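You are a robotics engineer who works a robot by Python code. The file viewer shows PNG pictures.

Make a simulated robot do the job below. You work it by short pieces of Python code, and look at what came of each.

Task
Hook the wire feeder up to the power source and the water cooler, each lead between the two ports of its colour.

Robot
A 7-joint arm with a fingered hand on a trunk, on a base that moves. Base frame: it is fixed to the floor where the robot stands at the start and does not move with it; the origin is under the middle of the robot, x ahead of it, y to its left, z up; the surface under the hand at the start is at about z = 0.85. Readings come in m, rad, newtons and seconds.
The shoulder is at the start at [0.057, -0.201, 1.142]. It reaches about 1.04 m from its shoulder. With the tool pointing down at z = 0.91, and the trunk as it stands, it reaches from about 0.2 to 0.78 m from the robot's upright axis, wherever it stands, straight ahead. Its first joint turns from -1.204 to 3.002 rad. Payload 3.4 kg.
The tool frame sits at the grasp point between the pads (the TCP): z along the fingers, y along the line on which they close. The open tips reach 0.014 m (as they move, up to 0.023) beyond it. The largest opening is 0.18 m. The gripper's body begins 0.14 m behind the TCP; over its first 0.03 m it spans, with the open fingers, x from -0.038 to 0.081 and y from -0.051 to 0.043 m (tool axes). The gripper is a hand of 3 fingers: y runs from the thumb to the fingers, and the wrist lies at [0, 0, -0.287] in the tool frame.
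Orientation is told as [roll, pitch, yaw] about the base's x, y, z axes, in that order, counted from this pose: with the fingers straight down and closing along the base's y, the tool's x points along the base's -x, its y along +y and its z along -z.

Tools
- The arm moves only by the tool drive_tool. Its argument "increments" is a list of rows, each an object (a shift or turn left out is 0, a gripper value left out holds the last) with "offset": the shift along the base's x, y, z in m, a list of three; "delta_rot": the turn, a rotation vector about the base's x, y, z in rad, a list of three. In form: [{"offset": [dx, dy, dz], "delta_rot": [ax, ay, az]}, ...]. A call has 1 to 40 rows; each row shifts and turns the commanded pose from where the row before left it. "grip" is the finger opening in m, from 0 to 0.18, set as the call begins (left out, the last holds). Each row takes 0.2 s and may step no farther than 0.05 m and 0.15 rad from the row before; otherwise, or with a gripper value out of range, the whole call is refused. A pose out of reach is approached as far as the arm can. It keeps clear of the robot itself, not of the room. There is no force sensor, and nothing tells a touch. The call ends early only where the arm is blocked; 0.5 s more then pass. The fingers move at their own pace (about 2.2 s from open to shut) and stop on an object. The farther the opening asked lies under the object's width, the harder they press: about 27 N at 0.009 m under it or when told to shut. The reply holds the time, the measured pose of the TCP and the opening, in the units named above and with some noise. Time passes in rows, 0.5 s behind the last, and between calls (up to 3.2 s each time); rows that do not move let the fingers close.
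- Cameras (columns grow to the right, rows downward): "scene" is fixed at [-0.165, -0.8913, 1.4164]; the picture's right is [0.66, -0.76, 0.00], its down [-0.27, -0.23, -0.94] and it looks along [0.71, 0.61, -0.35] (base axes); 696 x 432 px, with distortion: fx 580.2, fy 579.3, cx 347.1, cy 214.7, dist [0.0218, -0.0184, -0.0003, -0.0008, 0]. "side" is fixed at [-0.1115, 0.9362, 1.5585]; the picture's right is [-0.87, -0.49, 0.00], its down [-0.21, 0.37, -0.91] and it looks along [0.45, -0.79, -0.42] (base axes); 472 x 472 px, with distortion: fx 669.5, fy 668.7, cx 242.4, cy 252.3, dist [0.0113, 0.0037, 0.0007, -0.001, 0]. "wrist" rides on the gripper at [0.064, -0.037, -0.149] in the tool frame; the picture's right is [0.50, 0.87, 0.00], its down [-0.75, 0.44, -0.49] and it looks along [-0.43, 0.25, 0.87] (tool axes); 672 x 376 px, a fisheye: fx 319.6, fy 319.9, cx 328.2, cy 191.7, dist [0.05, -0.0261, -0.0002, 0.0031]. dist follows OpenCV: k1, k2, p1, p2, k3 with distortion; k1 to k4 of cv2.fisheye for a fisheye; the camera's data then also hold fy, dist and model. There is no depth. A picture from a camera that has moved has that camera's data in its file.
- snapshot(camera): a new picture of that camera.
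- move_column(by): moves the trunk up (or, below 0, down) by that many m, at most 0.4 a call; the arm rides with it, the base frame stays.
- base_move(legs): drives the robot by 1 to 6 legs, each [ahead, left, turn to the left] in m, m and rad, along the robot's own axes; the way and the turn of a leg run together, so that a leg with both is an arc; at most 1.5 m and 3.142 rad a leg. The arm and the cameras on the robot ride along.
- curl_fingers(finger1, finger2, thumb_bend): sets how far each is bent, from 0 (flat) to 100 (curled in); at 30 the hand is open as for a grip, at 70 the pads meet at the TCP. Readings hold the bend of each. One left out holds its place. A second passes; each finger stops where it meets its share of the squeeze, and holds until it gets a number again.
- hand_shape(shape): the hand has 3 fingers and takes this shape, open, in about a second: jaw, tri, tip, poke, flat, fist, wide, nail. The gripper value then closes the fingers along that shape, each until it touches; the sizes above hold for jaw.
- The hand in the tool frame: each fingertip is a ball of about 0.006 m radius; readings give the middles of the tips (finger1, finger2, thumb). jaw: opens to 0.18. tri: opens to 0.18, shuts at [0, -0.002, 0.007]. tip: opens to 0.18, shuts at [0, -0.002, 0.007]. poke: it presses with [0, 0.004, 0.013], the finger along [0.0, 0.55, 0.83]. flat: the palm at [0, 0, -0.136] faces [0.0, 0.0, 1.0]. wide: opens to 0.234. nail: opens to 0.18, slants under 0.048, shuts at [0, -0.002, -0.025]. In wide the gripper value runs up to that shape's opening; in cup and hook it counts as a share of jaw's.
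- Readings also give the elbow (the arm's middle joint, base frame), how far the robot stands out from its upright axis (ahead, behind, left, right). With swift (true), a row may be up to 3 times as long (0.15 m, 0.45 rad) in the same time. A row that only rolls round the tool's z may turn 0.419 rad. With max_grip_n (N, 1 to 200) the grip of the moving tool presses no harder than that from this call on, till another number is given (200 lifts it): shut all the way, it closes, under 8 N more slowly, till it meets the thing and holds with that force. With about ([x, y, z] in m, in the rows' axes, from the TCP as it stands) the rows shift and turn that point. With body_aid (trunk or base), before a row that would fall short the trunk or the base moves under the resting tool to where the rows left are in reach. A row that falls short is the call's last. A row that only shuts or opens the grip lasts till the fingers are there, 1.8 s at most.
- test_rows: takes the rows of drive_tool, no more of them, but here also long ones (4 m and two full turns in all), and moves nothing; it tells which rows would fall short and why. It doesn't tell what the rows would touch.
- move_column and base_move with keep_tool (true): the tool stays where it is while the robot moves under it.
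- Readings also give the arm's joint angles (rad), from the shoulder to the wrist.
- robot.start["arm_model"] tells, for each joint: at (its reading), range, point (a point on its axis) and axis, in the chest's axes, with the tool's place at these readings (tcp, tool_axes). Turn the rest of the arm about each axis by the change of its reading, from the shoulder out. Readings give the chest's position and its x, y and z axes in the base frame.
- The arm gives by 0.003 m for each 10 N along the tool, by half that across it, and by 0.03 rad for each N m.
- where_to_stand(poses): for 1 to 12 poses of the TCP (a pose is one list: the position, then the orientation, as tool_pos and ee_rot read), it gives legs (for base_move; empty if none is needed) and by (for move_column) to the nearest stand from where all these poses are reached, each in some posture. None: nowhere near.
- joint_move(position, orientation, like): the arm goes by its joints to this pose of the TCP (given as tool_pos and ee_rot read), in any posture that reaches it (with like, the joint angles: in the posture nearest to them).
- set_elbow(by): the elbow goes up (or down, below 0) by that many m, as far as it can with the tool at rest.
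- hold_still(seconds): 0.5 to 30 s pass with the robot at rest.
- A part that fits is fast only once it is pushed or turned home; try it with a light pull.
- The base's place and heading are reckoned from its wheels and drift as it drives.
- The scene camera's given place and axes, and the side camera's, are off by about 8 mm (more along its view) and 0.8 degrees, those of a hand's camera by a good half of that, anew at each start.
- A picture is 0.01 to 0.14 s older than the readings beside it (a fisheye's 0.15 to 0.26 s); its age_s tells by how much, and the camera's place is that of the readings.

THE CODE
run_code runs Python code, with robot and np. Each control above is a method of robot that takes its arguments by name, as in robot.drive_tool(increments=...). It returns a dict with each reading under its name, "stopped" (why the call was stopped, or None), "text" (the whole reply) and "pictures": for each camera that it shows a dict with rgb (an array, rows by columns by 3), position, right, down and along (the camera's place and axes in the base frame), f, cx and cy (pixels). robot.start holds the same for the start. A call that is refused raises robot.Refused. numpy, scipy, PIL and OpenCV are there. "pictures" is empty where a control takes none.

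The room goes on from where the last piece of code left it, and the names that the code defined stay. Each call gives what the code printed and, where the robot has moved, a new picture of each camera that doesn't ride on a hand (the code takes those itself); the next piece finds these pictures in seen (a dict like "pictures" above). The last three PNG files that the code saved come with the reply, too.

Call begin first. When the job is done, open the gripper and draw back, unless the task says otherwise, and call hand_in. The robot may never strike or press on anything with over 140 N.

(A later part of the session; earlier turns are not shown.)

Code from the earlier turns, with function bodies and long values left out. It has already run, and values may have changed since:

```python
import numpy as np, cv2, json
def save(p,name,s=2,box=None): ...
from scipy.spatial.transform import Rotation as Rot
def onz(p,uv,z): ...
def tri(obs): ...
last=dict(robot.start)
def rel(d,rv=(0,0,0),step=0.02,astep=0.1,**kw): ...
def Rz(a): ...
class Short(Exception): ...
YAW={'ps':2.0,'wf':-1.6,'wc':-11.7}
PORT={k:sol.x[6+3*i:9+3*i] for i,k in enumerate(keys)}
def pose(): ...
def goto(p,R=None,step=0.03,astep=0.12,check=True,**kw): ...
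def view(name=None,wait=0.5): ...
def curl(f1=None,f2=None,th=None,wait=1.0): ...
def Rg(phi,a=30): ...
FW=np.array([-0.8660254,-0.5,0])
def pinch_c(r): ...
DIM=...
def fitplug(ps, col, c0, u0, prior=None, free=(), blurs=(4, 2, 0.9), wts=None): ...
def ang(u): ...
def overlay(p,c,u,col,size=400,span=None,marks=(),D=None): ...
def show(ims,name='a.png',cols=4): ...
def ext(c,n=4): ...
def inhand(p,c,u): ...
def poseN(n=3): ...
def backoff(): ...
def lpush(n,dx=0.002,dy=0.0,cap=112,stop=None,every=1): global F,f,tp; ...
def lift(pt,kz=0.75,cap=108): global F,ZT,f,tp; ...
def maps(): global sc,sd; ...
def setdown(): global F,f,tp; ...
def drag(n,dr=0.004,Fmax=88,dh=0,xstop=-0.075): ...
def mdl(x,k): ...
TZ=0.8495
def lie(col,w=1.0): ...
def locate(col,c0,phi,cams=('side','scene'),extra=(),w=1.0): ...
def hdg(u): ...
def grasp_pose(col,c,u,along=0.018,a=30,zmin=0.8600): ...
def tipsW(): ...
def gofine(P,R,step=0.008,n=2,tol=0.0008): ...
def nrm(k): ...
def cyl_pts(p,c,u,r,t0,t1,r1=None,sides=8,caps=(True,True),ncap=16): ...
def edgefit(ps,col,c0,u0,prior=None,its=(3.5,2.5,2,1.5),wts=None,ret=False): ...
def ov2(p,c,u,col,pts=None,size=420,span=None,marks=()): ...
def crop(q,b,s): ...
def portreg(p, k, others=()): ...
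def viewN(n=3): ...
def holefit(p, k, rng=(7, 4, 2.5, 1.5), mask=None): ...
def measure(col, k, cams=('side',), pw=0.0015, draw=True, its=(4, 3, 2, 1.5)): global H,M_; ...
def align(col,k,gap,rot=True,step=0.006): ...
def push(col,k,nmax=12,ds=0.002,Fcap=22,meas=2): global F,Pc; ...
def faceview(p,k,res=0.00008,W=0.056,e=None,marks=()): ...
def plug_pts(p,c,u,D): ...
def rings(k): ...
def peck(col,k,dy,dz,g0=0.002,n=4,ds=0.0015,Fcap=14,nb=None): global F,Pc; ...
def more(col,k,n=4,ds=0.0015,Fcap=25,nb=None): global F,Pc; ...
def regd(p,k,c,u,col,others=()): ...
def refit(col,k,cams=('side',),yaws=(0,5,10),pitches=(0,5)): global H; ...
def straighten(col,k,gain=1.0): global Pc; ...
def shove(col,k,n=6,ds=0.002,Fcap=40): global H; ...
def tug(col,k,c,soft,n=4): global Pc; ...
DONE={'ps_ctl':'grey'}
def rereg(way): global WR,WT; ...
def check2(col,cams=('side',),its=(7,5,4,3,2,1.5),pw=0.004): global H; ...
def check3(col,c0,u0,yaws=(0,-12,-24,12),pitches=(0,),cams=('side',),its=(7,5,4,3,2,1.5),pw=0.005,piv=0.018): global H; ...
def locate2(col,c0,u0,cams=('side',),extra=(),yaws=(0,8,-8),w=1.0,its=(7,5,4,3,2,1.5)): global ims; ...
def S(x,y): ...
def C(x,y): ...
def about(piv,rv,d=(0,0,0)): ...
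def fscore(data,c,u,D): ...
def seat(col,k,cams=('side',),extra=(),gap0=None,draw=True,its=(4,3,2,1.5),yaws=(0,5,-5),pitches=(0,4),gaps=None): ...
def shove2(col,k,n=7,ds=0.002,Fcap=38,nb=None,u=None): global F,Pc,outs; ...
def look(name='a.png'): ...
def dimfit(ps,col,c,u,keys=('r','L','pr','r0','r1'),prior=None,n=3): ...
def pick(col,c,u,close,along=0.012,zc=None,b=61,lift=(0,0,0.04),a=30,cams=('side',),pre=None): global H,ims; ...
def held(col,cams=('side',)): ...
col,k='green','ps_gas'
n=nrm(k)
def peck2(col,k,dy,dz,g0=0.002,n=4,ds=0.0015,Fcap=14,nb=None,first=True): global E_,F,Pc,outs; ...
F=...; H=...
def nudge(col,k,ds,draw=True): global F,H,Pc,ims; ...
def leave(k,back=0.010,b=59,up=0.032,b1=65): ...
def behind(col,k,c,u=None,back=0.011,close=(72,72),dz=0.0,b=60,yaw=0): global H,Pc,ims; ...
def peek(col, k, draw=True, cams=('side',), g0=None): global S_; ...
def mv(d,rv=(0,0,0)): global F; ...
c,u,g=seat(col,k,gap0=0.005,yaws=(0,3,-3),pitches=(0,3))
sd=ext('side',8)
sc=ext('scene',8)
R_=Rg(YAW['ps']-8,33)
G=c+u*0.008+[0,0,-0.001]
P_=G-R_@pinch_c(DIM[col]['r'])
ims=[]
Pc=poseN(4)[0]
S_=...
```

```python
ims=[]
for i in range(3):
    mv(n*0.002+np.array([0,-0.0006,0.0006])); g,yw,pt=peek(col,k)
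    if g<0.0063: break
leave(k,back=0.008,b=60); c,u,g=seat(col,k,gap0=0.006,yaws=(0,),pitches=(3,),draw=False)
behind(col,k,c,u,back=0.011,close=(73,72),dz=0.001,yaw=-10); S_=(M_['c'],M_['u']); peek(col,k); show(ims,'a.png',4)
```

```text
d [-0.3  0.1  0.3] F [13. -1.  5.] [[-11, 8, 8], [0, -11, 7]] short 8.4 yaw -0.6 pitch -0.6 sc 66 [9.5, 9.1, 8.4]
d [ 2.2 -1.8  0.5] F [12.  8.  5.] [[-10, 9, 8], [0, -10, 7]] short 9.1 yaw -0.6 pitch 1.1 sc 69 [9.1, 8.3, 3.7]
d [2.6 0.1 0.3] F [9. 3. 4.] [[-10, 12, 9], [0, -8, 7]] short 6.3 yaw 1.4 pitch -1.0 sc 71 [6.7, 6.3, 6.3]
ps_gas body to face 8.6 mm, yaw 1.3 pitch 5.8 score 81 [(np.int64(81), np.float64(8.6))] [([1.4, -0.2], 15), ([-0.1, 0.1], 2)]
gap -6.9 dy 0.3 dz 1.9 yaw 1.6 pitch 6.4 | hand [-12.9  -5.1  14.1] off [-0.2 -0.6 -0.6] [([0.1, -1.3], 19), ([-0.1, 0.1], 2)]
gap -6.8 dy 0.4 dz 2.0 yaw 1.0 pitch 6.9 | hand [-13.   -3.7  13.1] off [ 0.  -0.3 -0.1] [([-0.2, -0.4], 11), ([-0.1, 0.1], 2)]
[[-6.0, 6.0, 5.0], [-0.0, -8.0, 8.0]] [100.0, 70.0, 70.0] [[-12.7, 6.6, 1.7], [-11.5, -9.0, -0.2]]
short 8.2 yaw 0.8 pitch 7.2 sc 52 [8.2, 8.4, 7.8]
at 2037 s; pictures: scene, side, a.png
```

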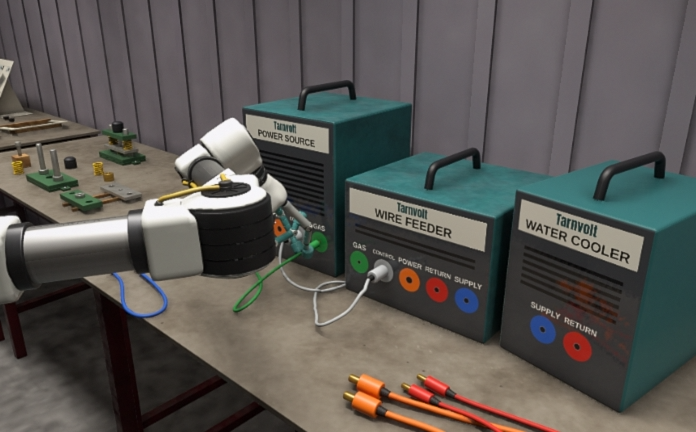

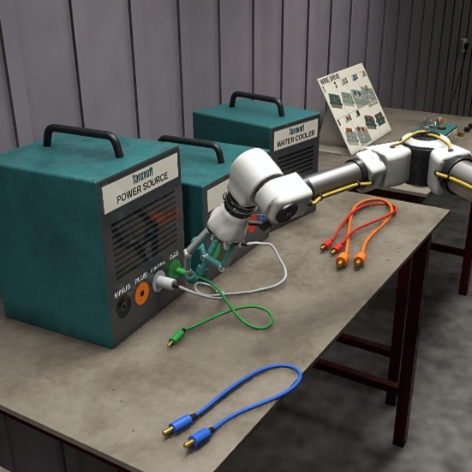

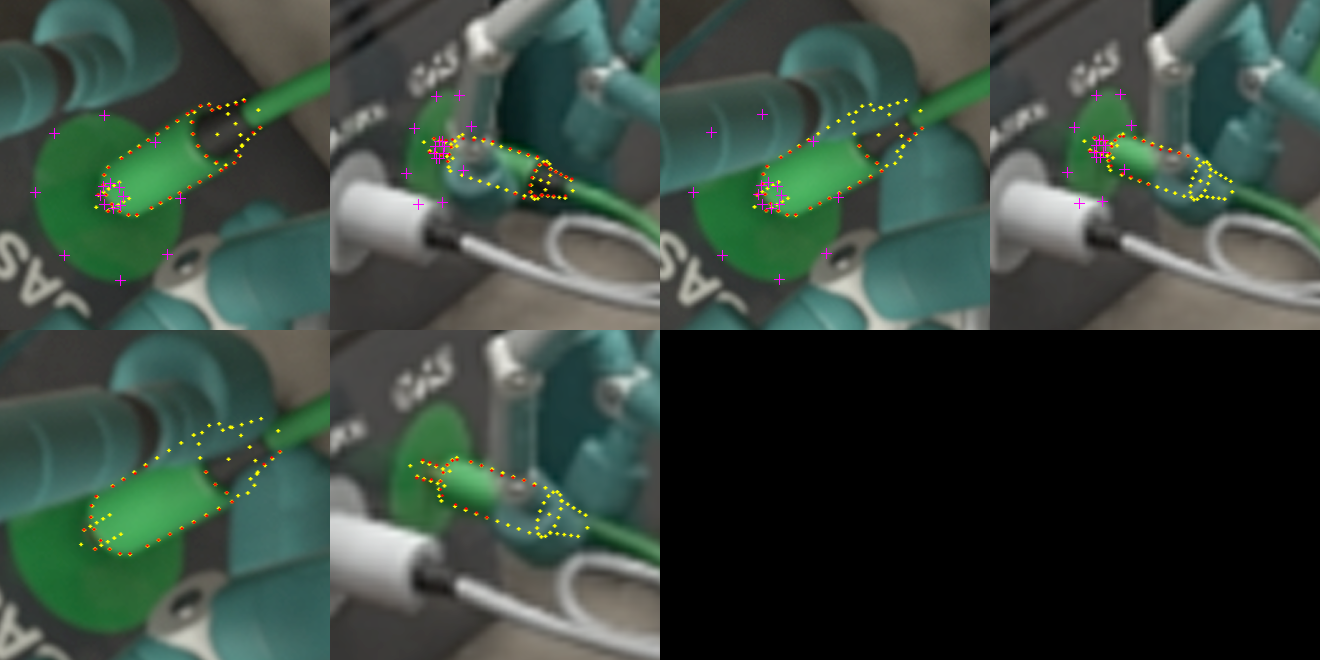

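```python
def servo(col,k,n=8,ds=0.0015,Fcap=60,gain=0.6,y0=0.0,p0=0.0,cams=('side',)):
    global ims,st_
    nn=nrm(k); lf=np.cross([0,0,1.],nn); ims=[]; g,yw,pt=peek(col,k,cams=cams); Fn=0; home=0
    for i in range(n):
        lat=np.clip(np.radians(np.array([yw-y0,pt-p0]))*0.05*gain,-0.003,0.003)
        adv=ds if max(abs(yw-y0),abs(pt-p0))<2.5 else 0.0003
        mv(nn*adv+lf*lat[0]+np.array([0,0,lat[1]])); g,yw,pt=peek(col,k,cams=cams); Fn=F@nn
        if Fn>Fcap: break
        if g<0.0018:
            home+=1
            if home>=2 and Fn>25: break
    show(ims[-8:],'a.png',4); return g
g=servo(col,k,n=10,Fcap=60)
```

```text
short 8.3 yaw 0.8 pitch 7.1 sc 51 [8.3, 8.4, 2.1]
d [0.5 0.9 2.2] F [ 0. -4.  3.] [[-6, 7, 6], [0, -8, 8]] short 8.8 yaw 0.3 pitch 4.5 sc 47 [8.8, 8.8, 8.3]
d [-0.3  1.   1.2] F [  5. -10.   9.] [[-6, 7, 6], [0, -6, 8]] short 9.1 yaw -0.4 pitch 2.3 sc 44 [9.2, 9.1, 9.0]
d [ 0.5 -1.   1.3] F [11. -4.  9.] [[-6, 7, 6], [0, -6, 8]] short 9.2 yaw -0.9 pitch 1.4 sc 44 [9.3, 9.2, 9.2]
d [0.5 0.9 1.8] F [ 15. -12.   6.] [[-6, 7, 6], [0, -6, 8]] short 9.1 yaw -1.6 pitch 1.4 sc 43 [9.1, 9.0, 8.8]
d [ 2.  -0.5 -0.2] F [ 13. -14.   9.] [[-6, 9, 6], [0, -6, 8]] short 8.8 yaw -1.6 pitch 0.7 sc 43 [8.8, 8.5, 8.2]
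d [ 0.  -1.1 -0.4] F [ 24. -12.  15.] [[-6, 9, 6], [0, -6, 7]] short 8.2 yaw -1.3 pitch 0.4 sc 43 [8.2, 8.0, 7.8]
d [ 1.8 -0.6  0.9] F [ 21. -12.  12.] [[-6, 9, 6], [0, -5, 7]] short 7.6 yaw -0.7 pitch 0.2 sc 42 [7.6, 7.4, 7.2]
d [-0.2 -1.7 -0.1] F [31. -2. 15.] [[-5, 8, 5], [0, -5, 7]] short 7.2 yaw -0.4 pitch 0.1 sc 41 [7.2, 7.0, 6.7]
d [1.2 0.2 0.4] F [33. -5. 14.] [[-5, 10, 5], [0, -5, 7]] short 7.2 yaw -0.4 pitch 0.2 sc 41 [7.2, 7.0, 6.4]
d [ 0.7  1.  -1.5] F [ 40. -13.  22.] [[-5, 12, 5], [0, -4, 6]] short 6.4 yaw -0.6 pitch 0.8 sc 42 [6.4, 6.0, 5.8]
at 2054 s; pictures: scene, side, a.png
```

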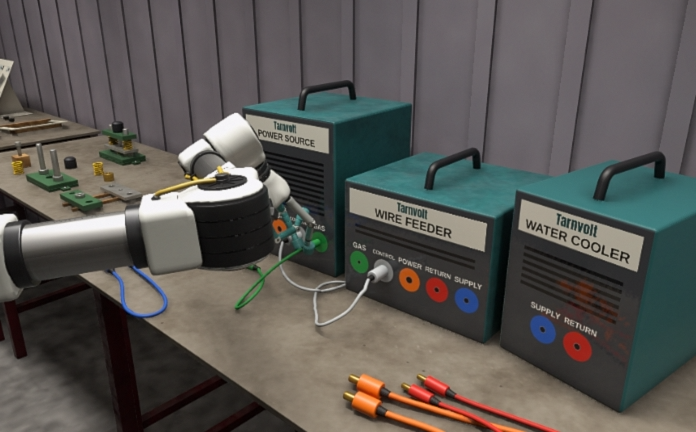

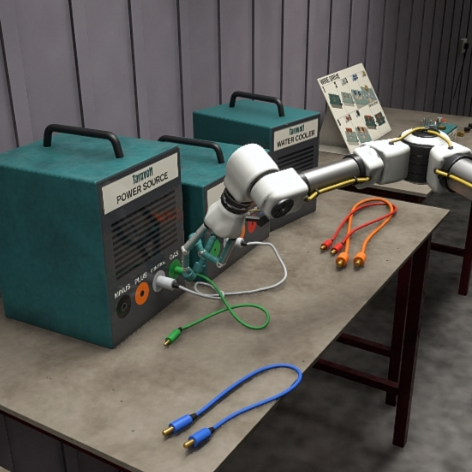

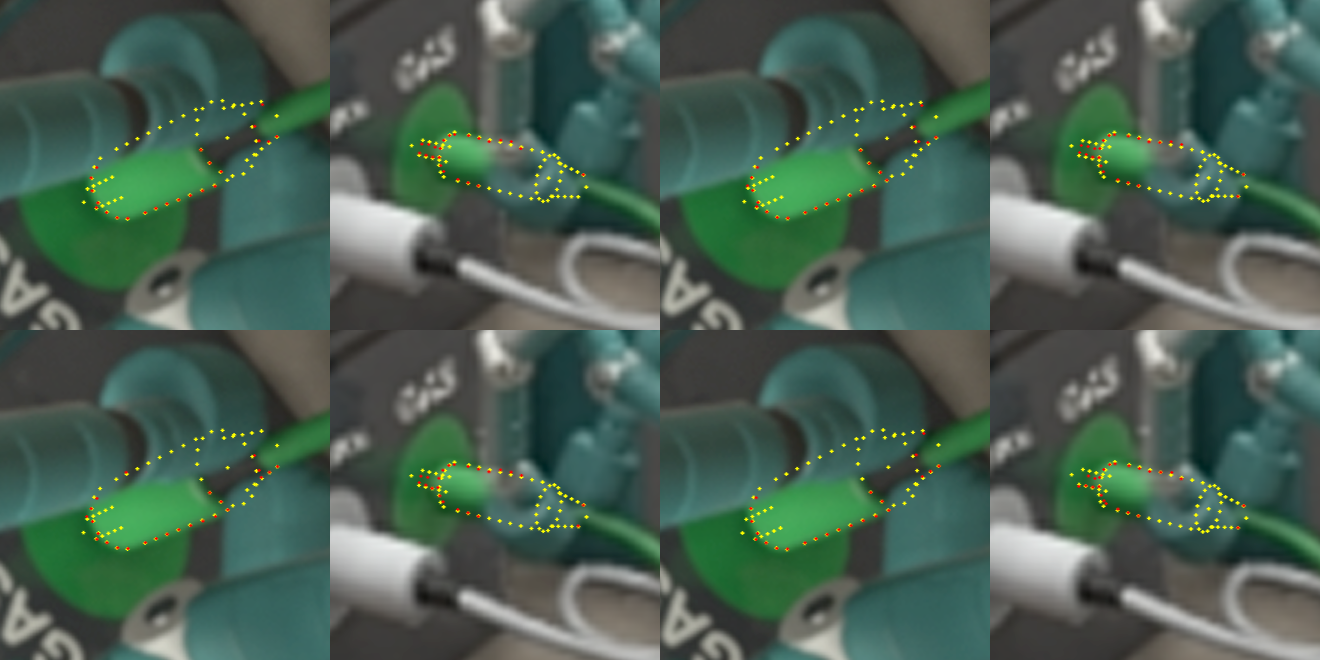

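```python
g=servo(col,k,n=7,Fcap=66,p0=-0.3)
```

```text
short 6.4 yaw -0.7 pitch 1.2 sc 41 [6.4, 6.0, 5.7]
d [ 3.  -1.8  0.9] F [30. -3. 19.] [[-4, 11, 5], [0, -4, 6]] short 3.6 yaw -0.3 pitch -0.1 sc 41 [5.0, 3.6, 2.9]
d [0.7 0.6 0.1] F [35. -8. 21.] [[-4, 11, 5], [0, -4, 6]] short 2.6 yaw -0.3 pitch -0.3 sc 37 [2.6, 1.7, 1.6]
d [ 0.8 -0.3  0.7] F [37. -6. 18.] [[-4, 11, 5], [0, -4, 6]] short 1.4 yaw 0.0 pitch 0.1 sc 37 [1.9, 1.4, 1.2]
d [ 2.6  1.2 -0.1] F [ 32. -14.  19.] [[-2, 12, 6], [0, -4, 6]] short 1.2 yaw 2.0 pitch -1.6 sc 39 [1.2, 1.3, 1.3]
at 2061 s; pictures: scene, side, a.png
```

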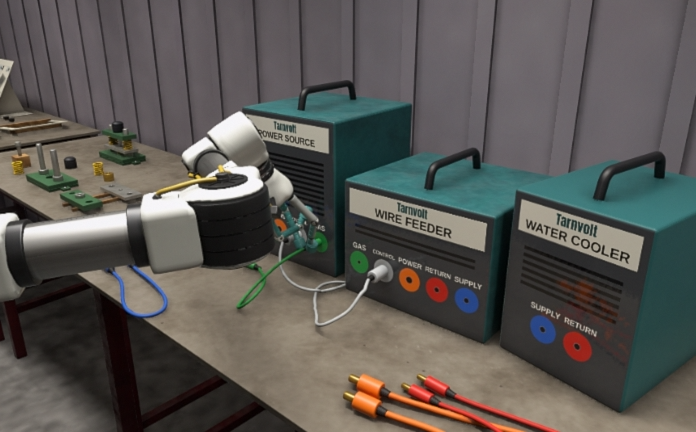

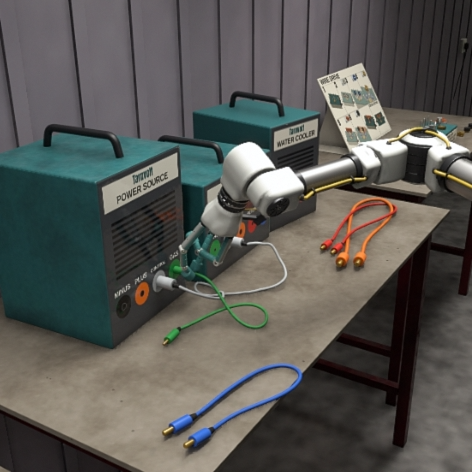

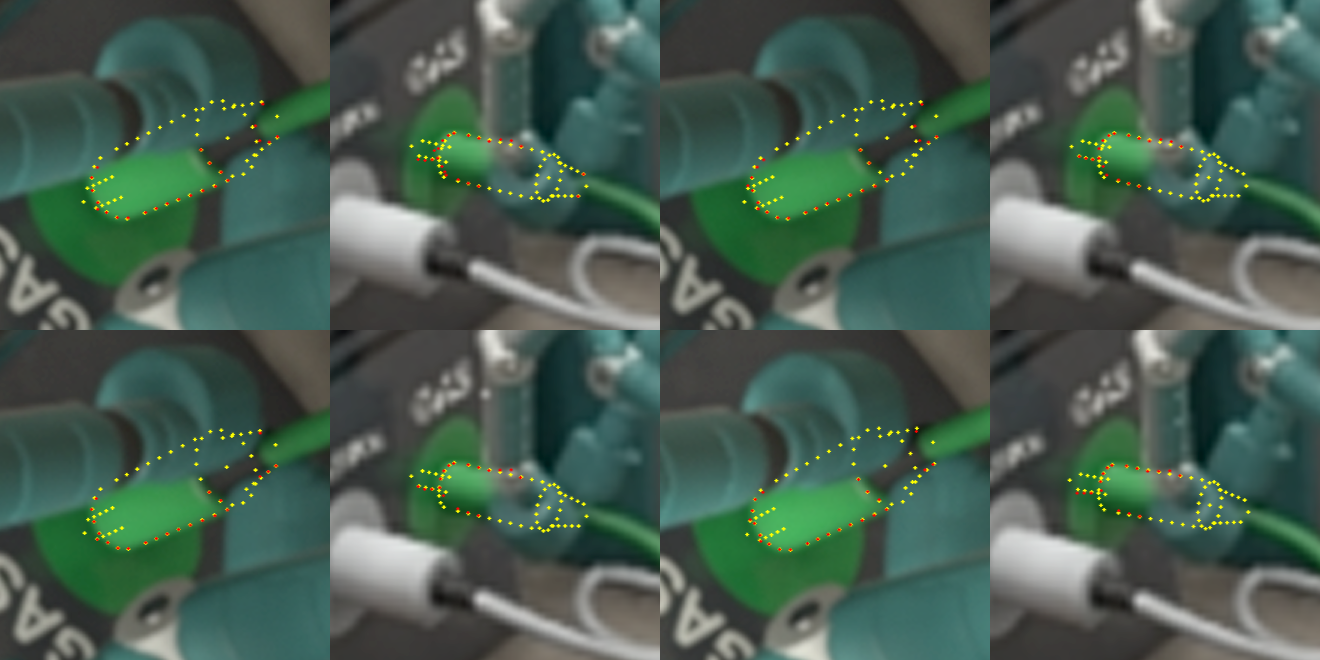

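```python
ims=[]; mv(n*0.0015); peek(col,k)
leave(k,back=0.003,b=60); c,u,g=seat(col,k,gap0=0.001,gaps=(0.0005,0.004),yaws=(0,),pitches=(0,2))
```

```text
d [-1.3  0.6 -0. ] F [36. -1. 17.] [[0, 12, 4], [0, -4, 6]] short 1.1 yaw 1.1 pitch 0.7 sc 38 [1.2, 1.1, 0.9]
ps_gas body to face 1.7 mm, yaw 0.2 pitch 2.4 score 78 [(np.int64(77), np.float64(1.6)), (np.int64(77), np.float64(1.7)), (np.int64(78), np.float64(1.7)), (np.int64(78), np.float64(1.7))] [([0.1, -0.9], 16), ([-0.1, 0.1], 2)]
at 2069 s; pictures: scene, side, a.png
```

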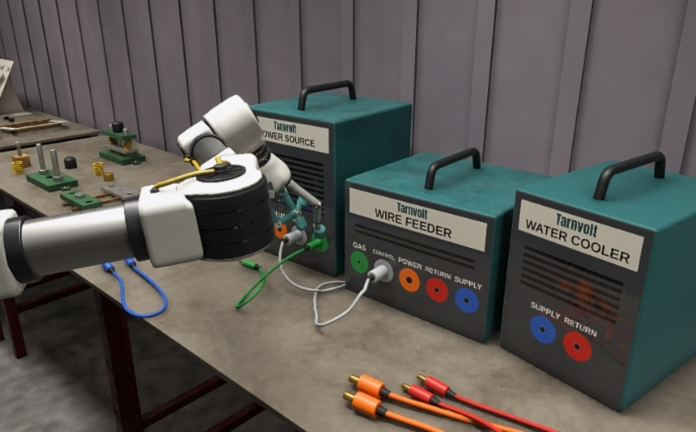

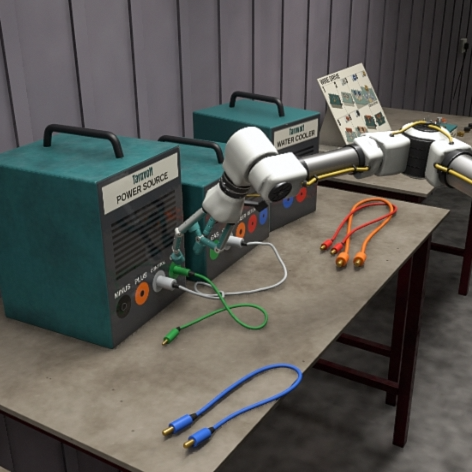

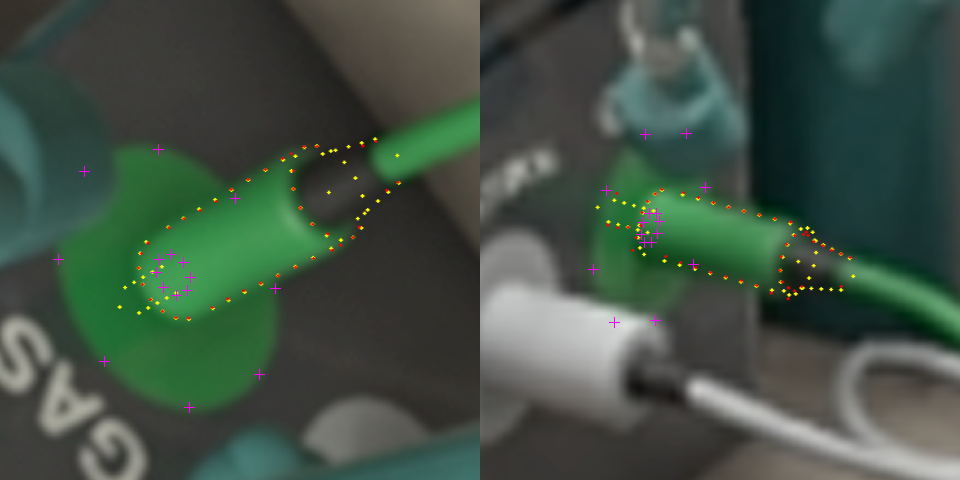

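```python
def tug2(col,k,c,u,soft=68,n_=3,b=61,Fmax=12):
    global Pc,S_,ims
    n=nrm(k); R_=Rg(YAW[k[:2]]-8,33); G=c+u*0.006+[0,0,-0.001]; P_=G-R_@pinch_c(DIM[col]['r'])
    goto(P_+[0,0,0.033],R_,step=0.008,astep=0.08); curl(None,b,b,wait=0.5); goto(P_+[0,0,0.01],R_,step=0.006); gofine(P_,R_,step=0.004,n=1)
    S_=(c,u); ims=[]
    curl(None,soft,soft); Pc=poseN(4)[0]; print(last['bend']); g0,_,_=peek(col,k)
    for i in range(n_):
        mv(-n*0.0015); S_=(S_[0]-n*0.001,S_[1]); g,yw,pt=peek(col,k)
        if g>g0+0.002 or F@n<-Fmax: break
    show(ims,'b.png',4); return g
g=tug2(col,k,c,u)
```

```text
[100.0, 67.0, 67.0]
short 2.3 yaw -2.2 pitch 2.6 sc 71 [2.3, 2.1, 1.9]
d [-0.5 -0.2  0.1] F [-6.  1. -2.] [[-10, 8, 6], [1, -12, 6]] short 2.1 yaw -2.5 pitch 2.1 sc 69 [2.5, 2.1, 1.9]
d [-0.9  0.2 -0. ] F [-9. -1. -3.] [[-10, 8, 6], [1, -12, 6]] short 2.5 yaw -2.5 pitch 2.1 sc 70 [2.5, 2.0, 1.9]
d [-4.3 -0.8 -2.2] F [10.  4. 11.] [[-11, 5, 7], [1, -7, 5]] short 1.6 yaw -1.4 pitch 1.4 sc 71 [1.5, 1.6, 1.5]
at 2081 s; pictures: scene, side, b.png
```

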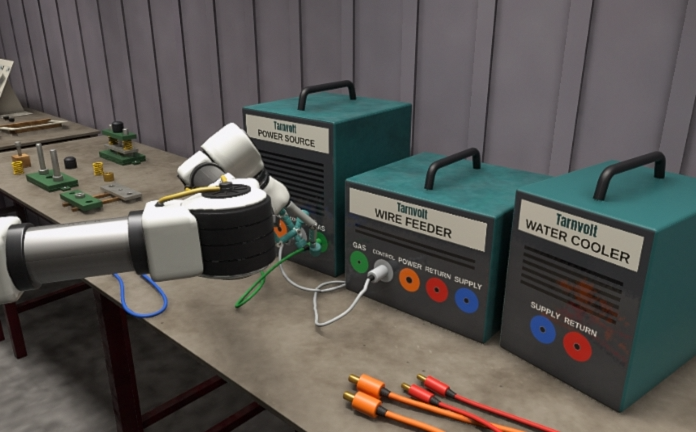

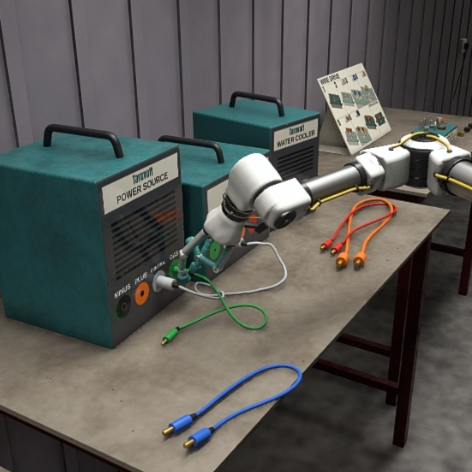

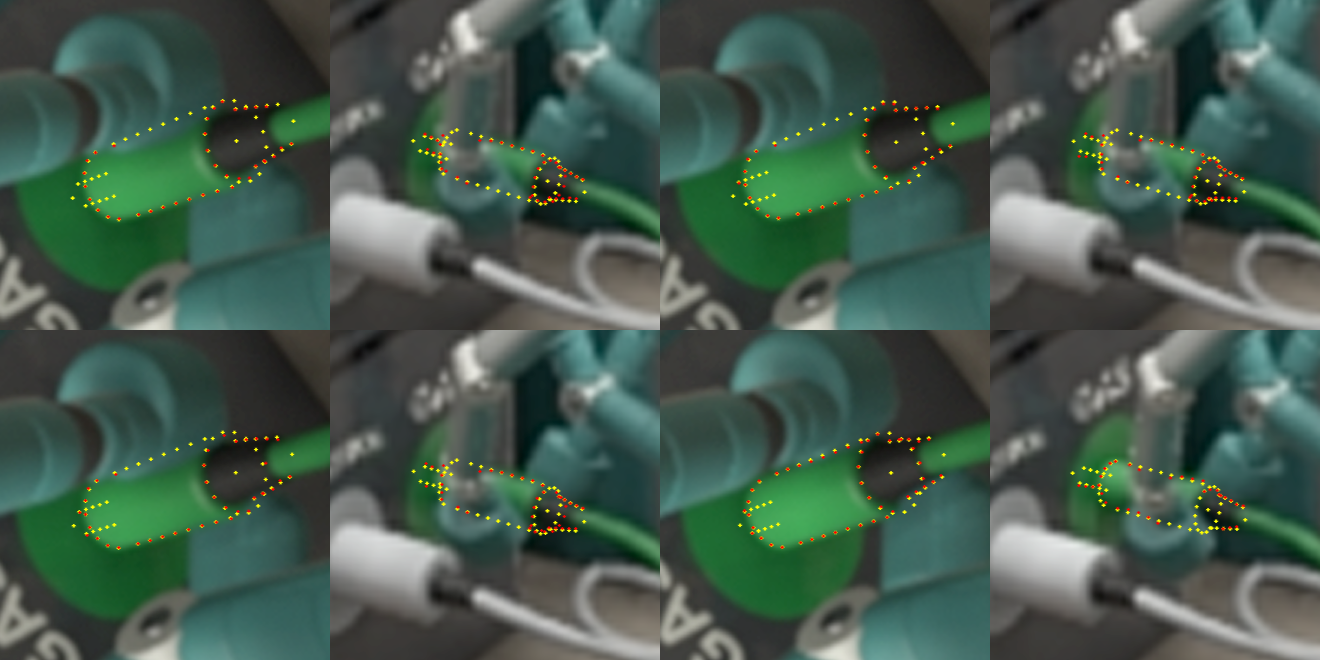

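```python
DONE['ps_gas']='green'
leave(k,back=0.003,b=60,up=0.04); c,u,g=seat(col,k,gap0=0.001,yaws=(0,),pitches=(2,),draw=False)
goto([0.53,-0.03,0.99],Rg(30,30),step=0.02)
sd=ext('side',3); a=onz(sd,np.array([180,329]),TZ+0.008); b=onz(sd,np.array([168,339]),TZ+0.008); print(a,b,hdg(b-a))
u0=(b-a)/np.linalg.norm(b-a); P_,R_=grasp_pose('green',a,u0); goto(P_+[0,0,0.08],R_,step=0.02); goto(P_+[0,0,0.05],R_,step=0.02)
p=view(); save(p,'b.png',1.5); sc,sd=look()
```

```text
ps_gas body to face 1.6 mm, yaw 0.0 pitch 1.3 score 77 [(np.int64(77), np.float64(1.6))] [([-0.3, -2.0], 16), ([-0.1, 0.1], 2)]
[0.5689 0.0091 0.8575] [0.5681 0.0511 0.8575] 91.09035299134152
at 2093 s; pictures: scene, side, b.png, a.png
```

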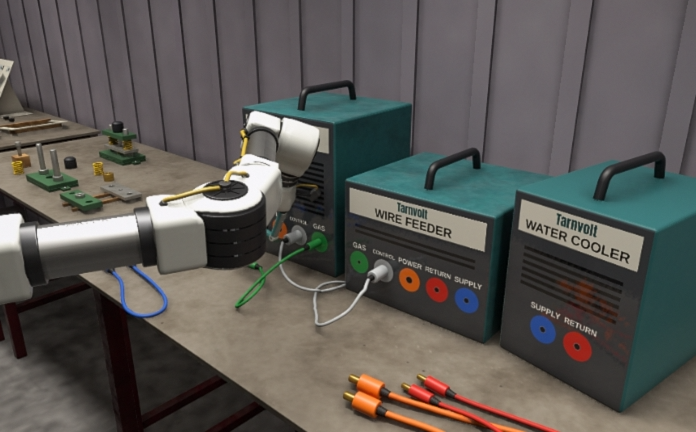

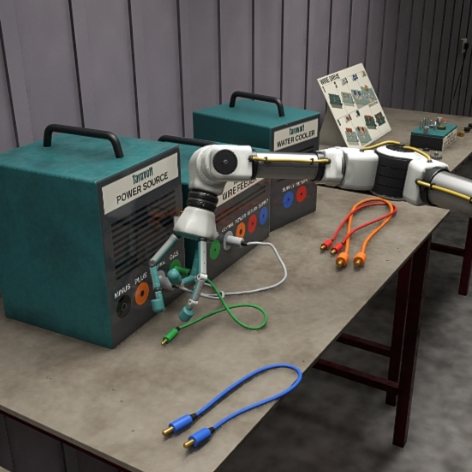

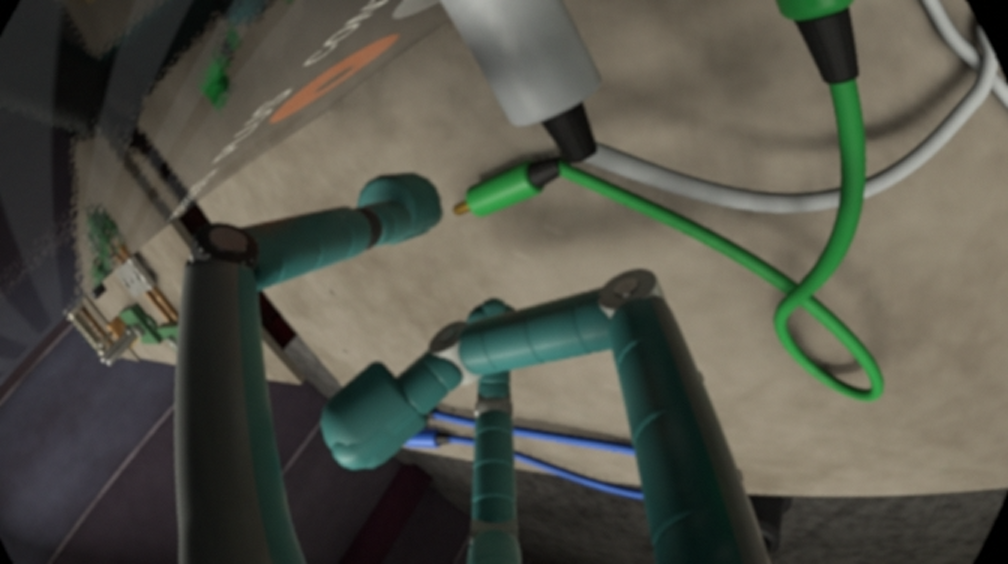

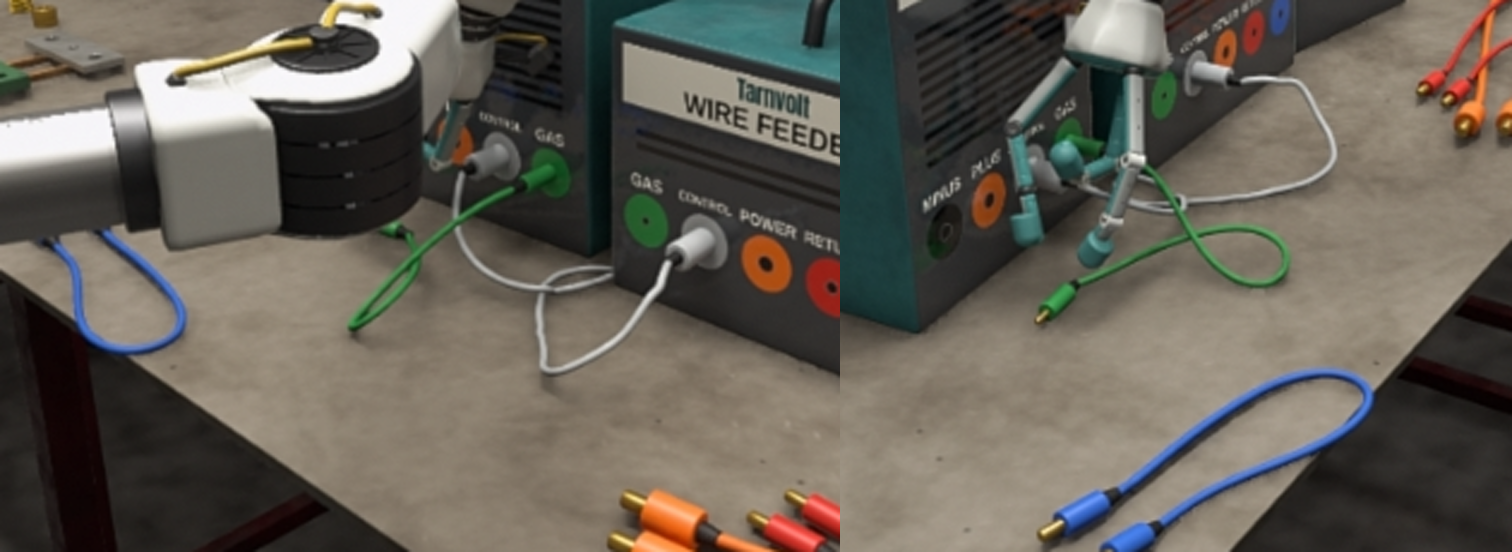

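```python
print(p['position'],tipsW(),pose()[0])
a=onz(p,np.array([531,177])/1.5,TZ+0.0076); b=onz(p,np.array([473,202])/1.5,TZ+0.0076); u0=(b-a)/np.linalg.norm(b-a)
c,u,_=fitplug([p],'green',a,u0,prior=lie('green',2)); print(c,ang(u))
sc=ext('scene',5); sd=ext('side',5); show([crop(sc,(250,120,350,260),5),crop(sd,(130,190,230,330),5)],'a.png',2)
```

```text
[ 0.6358 -0.0912  1.0256] [[0.5683 0.0191 0.993 ]
 [0.5434 0.0307 0.9098]
 [0.5938 0.0321 0.9112]] [0.5689 0.0152 0.9099]
[0.5741 0.0167 0.8571] [95.4  1.2]
at 2093 s; pictures: a.png
```

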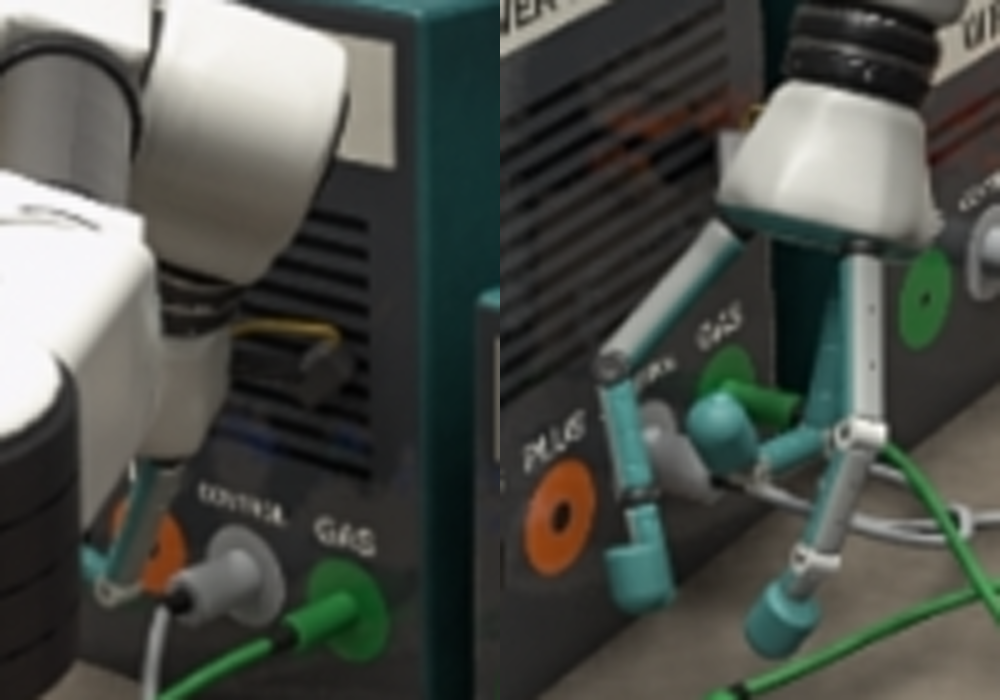

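```python
K1=tri([(sc,np.array([272.4,238.4])),(p,np.array([627,287])/1.5)]); print(K1); K1t=p['tR'].T@(K1[0]-p['tp']); print(K1t)
Kt=tri([(sd,np.array([130+112/5,190+365/5])),(p,np.array([230,241])/1.5)]); print(Kt,p['tR'].T@(Kt[0]-p['tp']))
Kf=tri([(sd,np.array([130+315/5,190+560/5])),(p,np.array([494,405])/1.5)]); print(Kf,p['tR'].T@(Kf[0]-p['tp']),last['bend'])
rel([-0.04,0,0.01],step=0.012)
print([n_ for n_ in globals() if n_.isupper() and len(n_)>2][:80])
```

```text
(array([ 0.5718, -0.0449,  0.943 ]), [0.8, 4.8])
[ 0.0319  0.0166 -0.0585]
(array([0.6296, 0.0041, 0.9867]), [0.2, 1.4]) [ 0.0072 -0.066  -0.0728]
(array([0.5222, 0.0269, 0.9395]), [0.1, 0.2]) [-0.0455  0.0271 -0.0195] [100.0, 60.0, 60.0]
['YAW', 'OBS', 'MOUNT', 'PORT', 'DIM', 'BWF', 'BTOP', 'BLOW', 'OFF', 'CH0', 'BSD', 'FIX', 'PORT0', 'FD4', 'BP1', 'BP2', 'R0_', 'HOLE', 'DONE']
at 2095 s; pictures: scene, side
```

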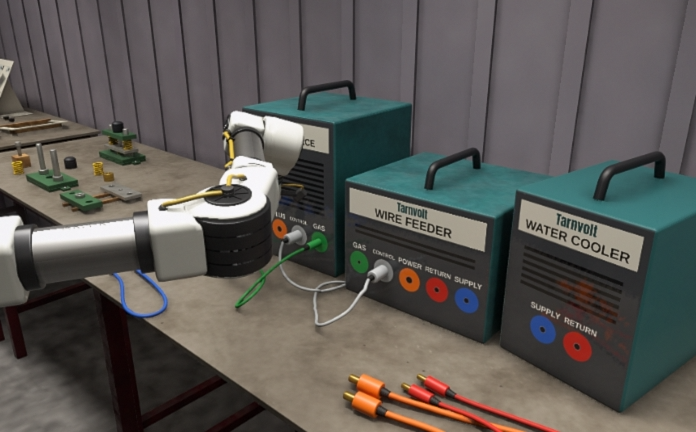

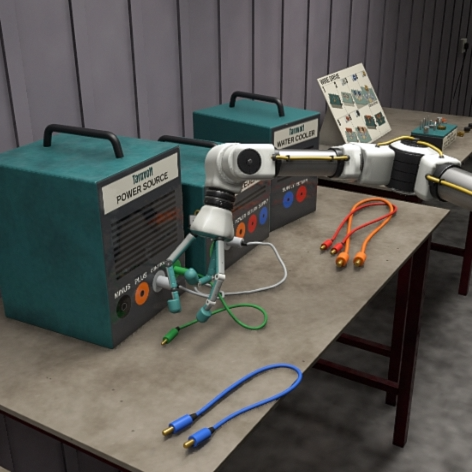

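```python
UN={'ps':('ps_ctl',-0.10,0.16,1.185),'wf':('wf_pow',-0.165,0.165,1.087),'wc':('wc_sup',-0.125,0.068,1.138)}
def spheres(d2=None,dt=None):
    T=np.array(last['fingertips'])
    d2=np.hypot(*T[1,:2]) if d2 is None else d2; dt=np.hypot(*T[2,:2]) if dt is None else dt
    S=[('cam',[0.068,-0.039,-0.158],0.024),('palm',[0,0,-0.17],0.052),('w1',[0,0,-0.23],0.045),('w2',[0,0,-0.29],0.07),('f1k',[0.032,0.017,-0.0585],0.012),('f1t',[-0.034,-0.02,-0.068],0.014)]
    for nm,w,d in (('f2',FW,d2),('th',np.array([0,-1.,0]),dt)):
        S+=[(nm+'c',w*(d+0.007)+[0,0,-0.001],0.0125),(nm+'k',w*(d+0.024)+[0,0,-0.02],0.010),(nm+'m',w*(d*0.8+0.037)+[0,0,-0.046],0.009),(nm+'u',w*(d*0.6+0.05)+[0,0,-0.072],0.012)]
    return [(a,np.array(b,float),r) for a,b,r in S]
def clear(P,R,d=None,skip=(),top=3):
    out=[]
    for nm,s,r in spheres(d,d):
        X=P+R@s
        for un,(k0,y0,y1,zt) in UN.items():
            n=nrm(k0); lf=np.cross([0,0,1.],n); v=X-PORT[k0]; a=-(v@n); b=v@lf; db=max(y0-b,b-y1,0); dz=max(X[2]-zt,0)
            dist=np.sqrt(max(a,0)**2+db**2+dz**2) if (a>0 or db>0 or dz>0) else a
            out.append((round(float(dist-r),4),nm,un))
        for kk,cc in DONE.items():
            if kk in skip: continue
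            n=nrm(kk); v=X-PORT[kk]; t=np.clip(-(v@n),0,0.05); out.append((round(float(np.linalg.norm(v+t*n)-r-DIM[cc]['r']),4),nm,kk))
    return sorted(out)[:top]
def sgoto(P,R=None,step=0.02,astep=0.1,margin=0.004,d=None,skip=()):
    p0,Ra=pose(); R=Ra if R is None else R; P=np.array(P,float); rv=Rot.from_matrix(R@Ra.T).as_rotvec(); c0=clear(p0,Ra,d,skip,1)[0][0]
    w=min(clear(p0+(P-p0)*t,Rot.from_rotvec(rv*t).as_matrix()@Ra,d,skip,1)[0] for t in np.linspace(0.05,1,20))
    if w[0]<min(margin,c0-0.001): raise Short('too near: %s'%(w,))
    return goto(P,R,step=step,astep=astep)
print('was',clear(p['tp'],p['tR']))
for ph in (95,80,70,60,50):
    R_=Rg(ph,30); G=c+u*0.012; G[2]=0.86; P_=G-R_@pinch_c(0.0076); print(ph,clear(P_,R_,0.033),(P_+R_@K1t).round(3))
```

```text
was [(-0.0096, 'cam', 'ps'), (0.0098, 'thu', 'ps'), (0.0116, 'f1k', 'ps_ctl')]
95 [(-0.0222, 'cam', 'ps'), (-0.002, 'w2', 'ps'), (0.0022, 'thu', 'ps')] [ 0.581 -0.042  0.895]
80 [(0.0077, 'thu', 'ps'), (0.0114, 'cam', 'ps'), (0.0139, 'thm', 'ps')] [ 0.562 -0.041  0.895]
70 [(0.0135, 'thu', 'ps'), (0.0138, 'thu', 'ps_ctl'), (0.0178, 'thm', 'ps')] [ 0.55  -0.038  0.895]
60 [(0.007, 'thu', 'ps_ctl'), (0.0163, 'thm', 'ps_ctl'), (0.0208, 'thu', 'ps')] [ 0.539 -0.033  0.895]
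50 [(0.0018, 'thu', 'ps_ctl'), (0.0094, 'thm', 'ps_ctl'), (0.0259, 'thk', 'ps')] [ 0.529 -0.026  0.895]
at 2095 s; pictures: none, as the robot has not moved
```

```python
def pick(col,c,u,close,along=0.012,zc=None,b=61,lift=(0,0,0.04),a=30,cams=('side',),pre=None,dyaw=0):
    global H,ims
    c=c.copy(); u=np.array([u[0],u[1],0]); u/=np.linalg.norm(u); c[2]=TZ+DIM[col]['r'] if zc is None else zc
    R_=Rg(hdg(u)+dyaw,a); G=c+along*u; G[2]=max(G[2],0.86); P_=G-R_@pinch_c(DIM[col]['r'])
    sgoto(P_+[0,0,0.04],R_,step=0.015); curl(None,b,b,wait=0.5)
    T=P_+np.array(last['fingertips'])@R_.T; P_[2]+=max(0,0.8598-T[1:,2].min())
    sgoto(P_+[0,0,0.022],R_,step=0.008)
    p0=viewN(2); c1,u1,_=fitplug([p0],col,c,u,prior=lambda cc,uu:np.r_[(cc[2]-c[2])/0.0003,(uu[2]-0.02)/0.01,(cc-c)[:2]/0.004]); d=(c1+along*u1)-(c+along*u); d[2]=0; print('near fit',(d*1e3).round(1),ang(u1))
    if np.linalg.norm(d)>0.008: show([overlay(p0,c1,u1,col,500)],'a.png'); raise Short('plug not where expected')
    P_=P_+d; c=c+d
    sgoto(P_+[0,0,0.008],R_,step=0.006); gofine(P_,R_,step=0.004)
    p0=view(); print('tips',tipsW()[1:].round(4).tolist())
    if pre: curl(None,*pre,wait=0.5)
    curl(None,*close); p1=view(); print('closed',(np.array(last['fingertips'][1:])*1e3).round().tolist(),last['bend'])
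    rel(lift,step=0.008)
    uu=Rz(dyaw+14)@u; tc=p1['tp']+p1['tR']@p1['tips'][1:].mean(0); cc=tc-uu*(along+0.002); cc[2]=c[2]
    H=inhand(p1,cc,uu); ims=[ov2(p0,c,u,col,size=400,span=130),ov2(p1,cc,uu,col,size=400,span=130)]
    p,c,u=held(col,cams); ims=[cv2.resize(i,(400,400)) for i in ims]; show(ims,'a.png',4); save(p,'b.png',1.5); print('along',((tipsW()[1:].mean(0)-c)@u).round(4))
    return p,c,u
sgoto([0.53,0.025,0.92],Rg(72,30))
p,c,u=pick('green',c,u,(73,72),along=0.011,pre=(66,66),b=59,dyaw=-23,lift=(-0.03,0.01,0.04))
```

```text
near fit [-1.4  0.3  0. ] [95.5  1.2]
tips [[0.5479, 0.0431, 0.8632], [0.5992, 0.0265, 0.864]]
closed [[-10.0, 9.0, 7.0], [-0.0, -12.0, 8.0]] [100.0, 67.0, 69.0]
mask fit [0.539  0.0221 0.8971] [86.6  2.3]
0 0 63 [0.5391 0.0238 0.8952] [87.1  1.9]
0 6 63 [0.5392 0.0234 0.8954] [87.1  1.9]
0 -6 66 [0.5391 0.0239 0.8951] [87.1  1.8]
score 66 c [0.5391 0.0239 0.8951] ang [87.1  1.8] hand [6.5 1.7 5. ] [-0.866 -0.204  0.457] tips [[-10.0, 9.0, 7.0], [-0.0, -12.0, 8.0]] [100.0, 67.0, 69.0]
along 0.012
at 2111 s; pictures: scene, side, a.png, b.png
```

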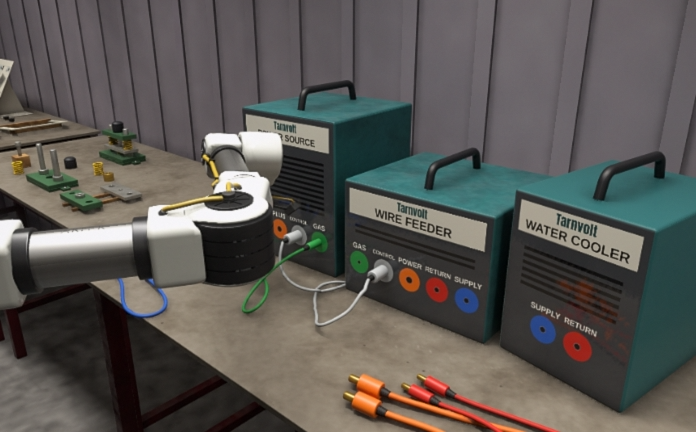

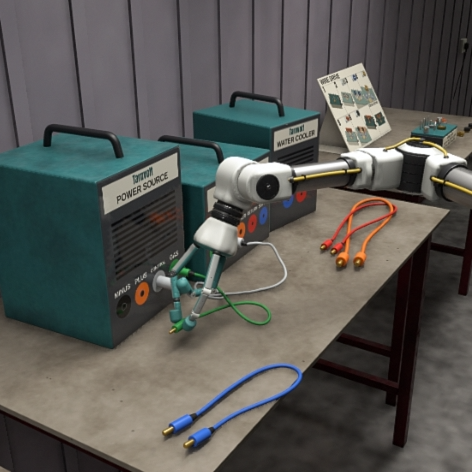

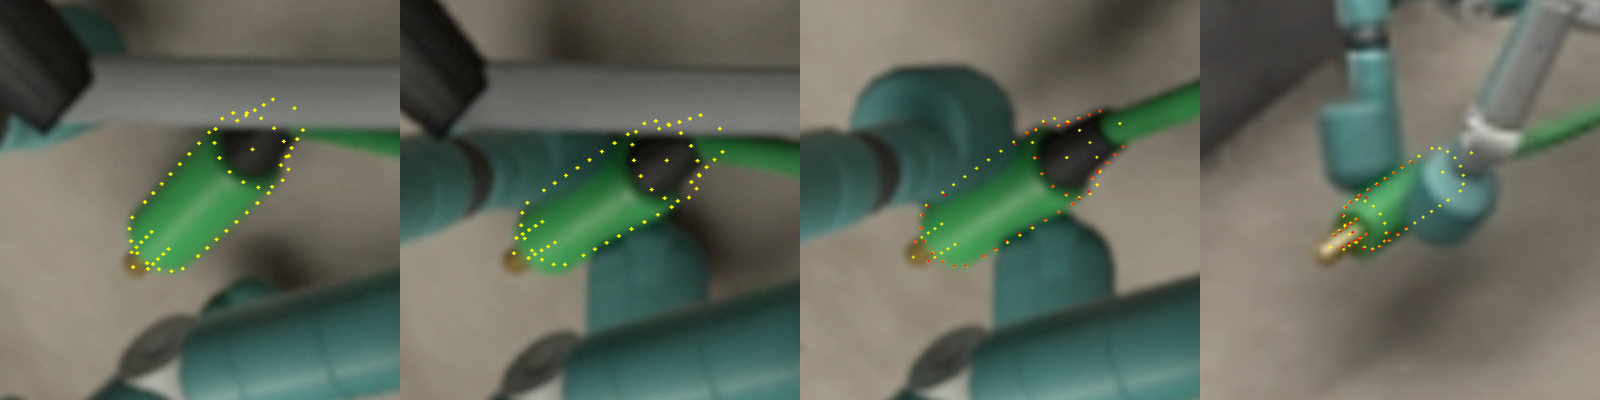

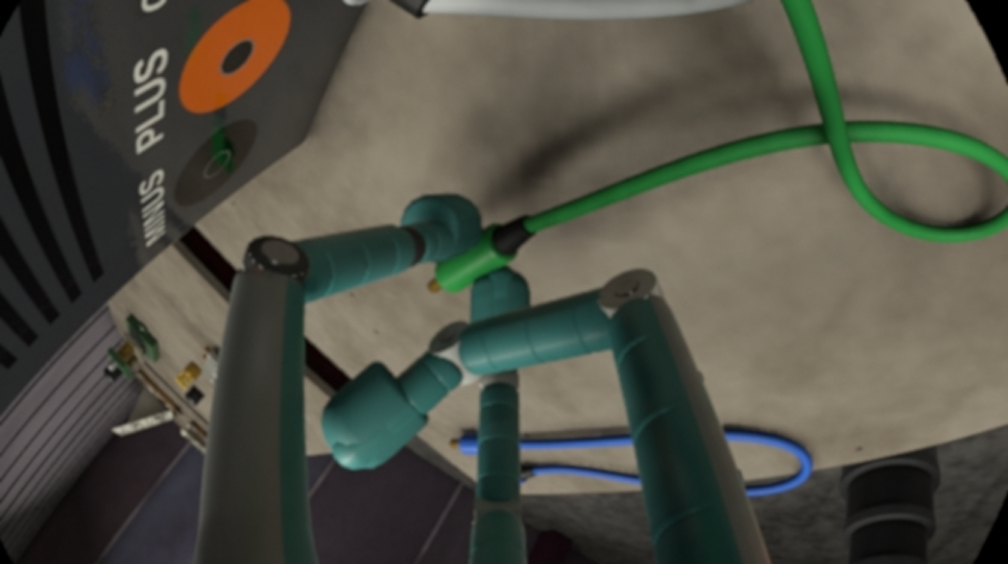

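```python
col,k='green','wf_gas'; D=DIM[col]; n=nrm(k)
sgoto([0.50,0.01,0.95],Rg(45,30),step=0.012,astep=0.08)
sgoto([0.50,-0.09,0.975],Rg(15,30),step=0.012,astep=0.08)
sc,sd=look('c.png')
sgoto([0.51,-0.21,0.955],Rg(-14,30),step=0.012,astep=0.08)
ims=[]; p,c,u=held(col); save(p,'b.png',1.5); sc,sd=look()
```

```text
mask fit [ 0.5061 -0.21    0.949 ] [-3.6 -0.2]
0 0 63 [ 0.5083 -0.2095  0.9465] [-4.3 -0.5]
0 6 62 [ 0.5083 -0.2095  0.9465] [-4.3 -0.4]
0 -6 64 [ 0.5084 -0.2095  0.9465] [-4.2 -0.6]
score 64 c [ 0.5084 -0.2095  0.9465] ang [-4.2 -0.6] hand [5.5 3.2 6.9] [-0.819 -0.282  0.5  ] tips [[-10.0, 9.0, 7.0], [-0.0, -11.0, 8.0]] [100.0, 67.0, 69.0]
at 2119 s; pictures: scene, side, c.png, b.png, a.png
```

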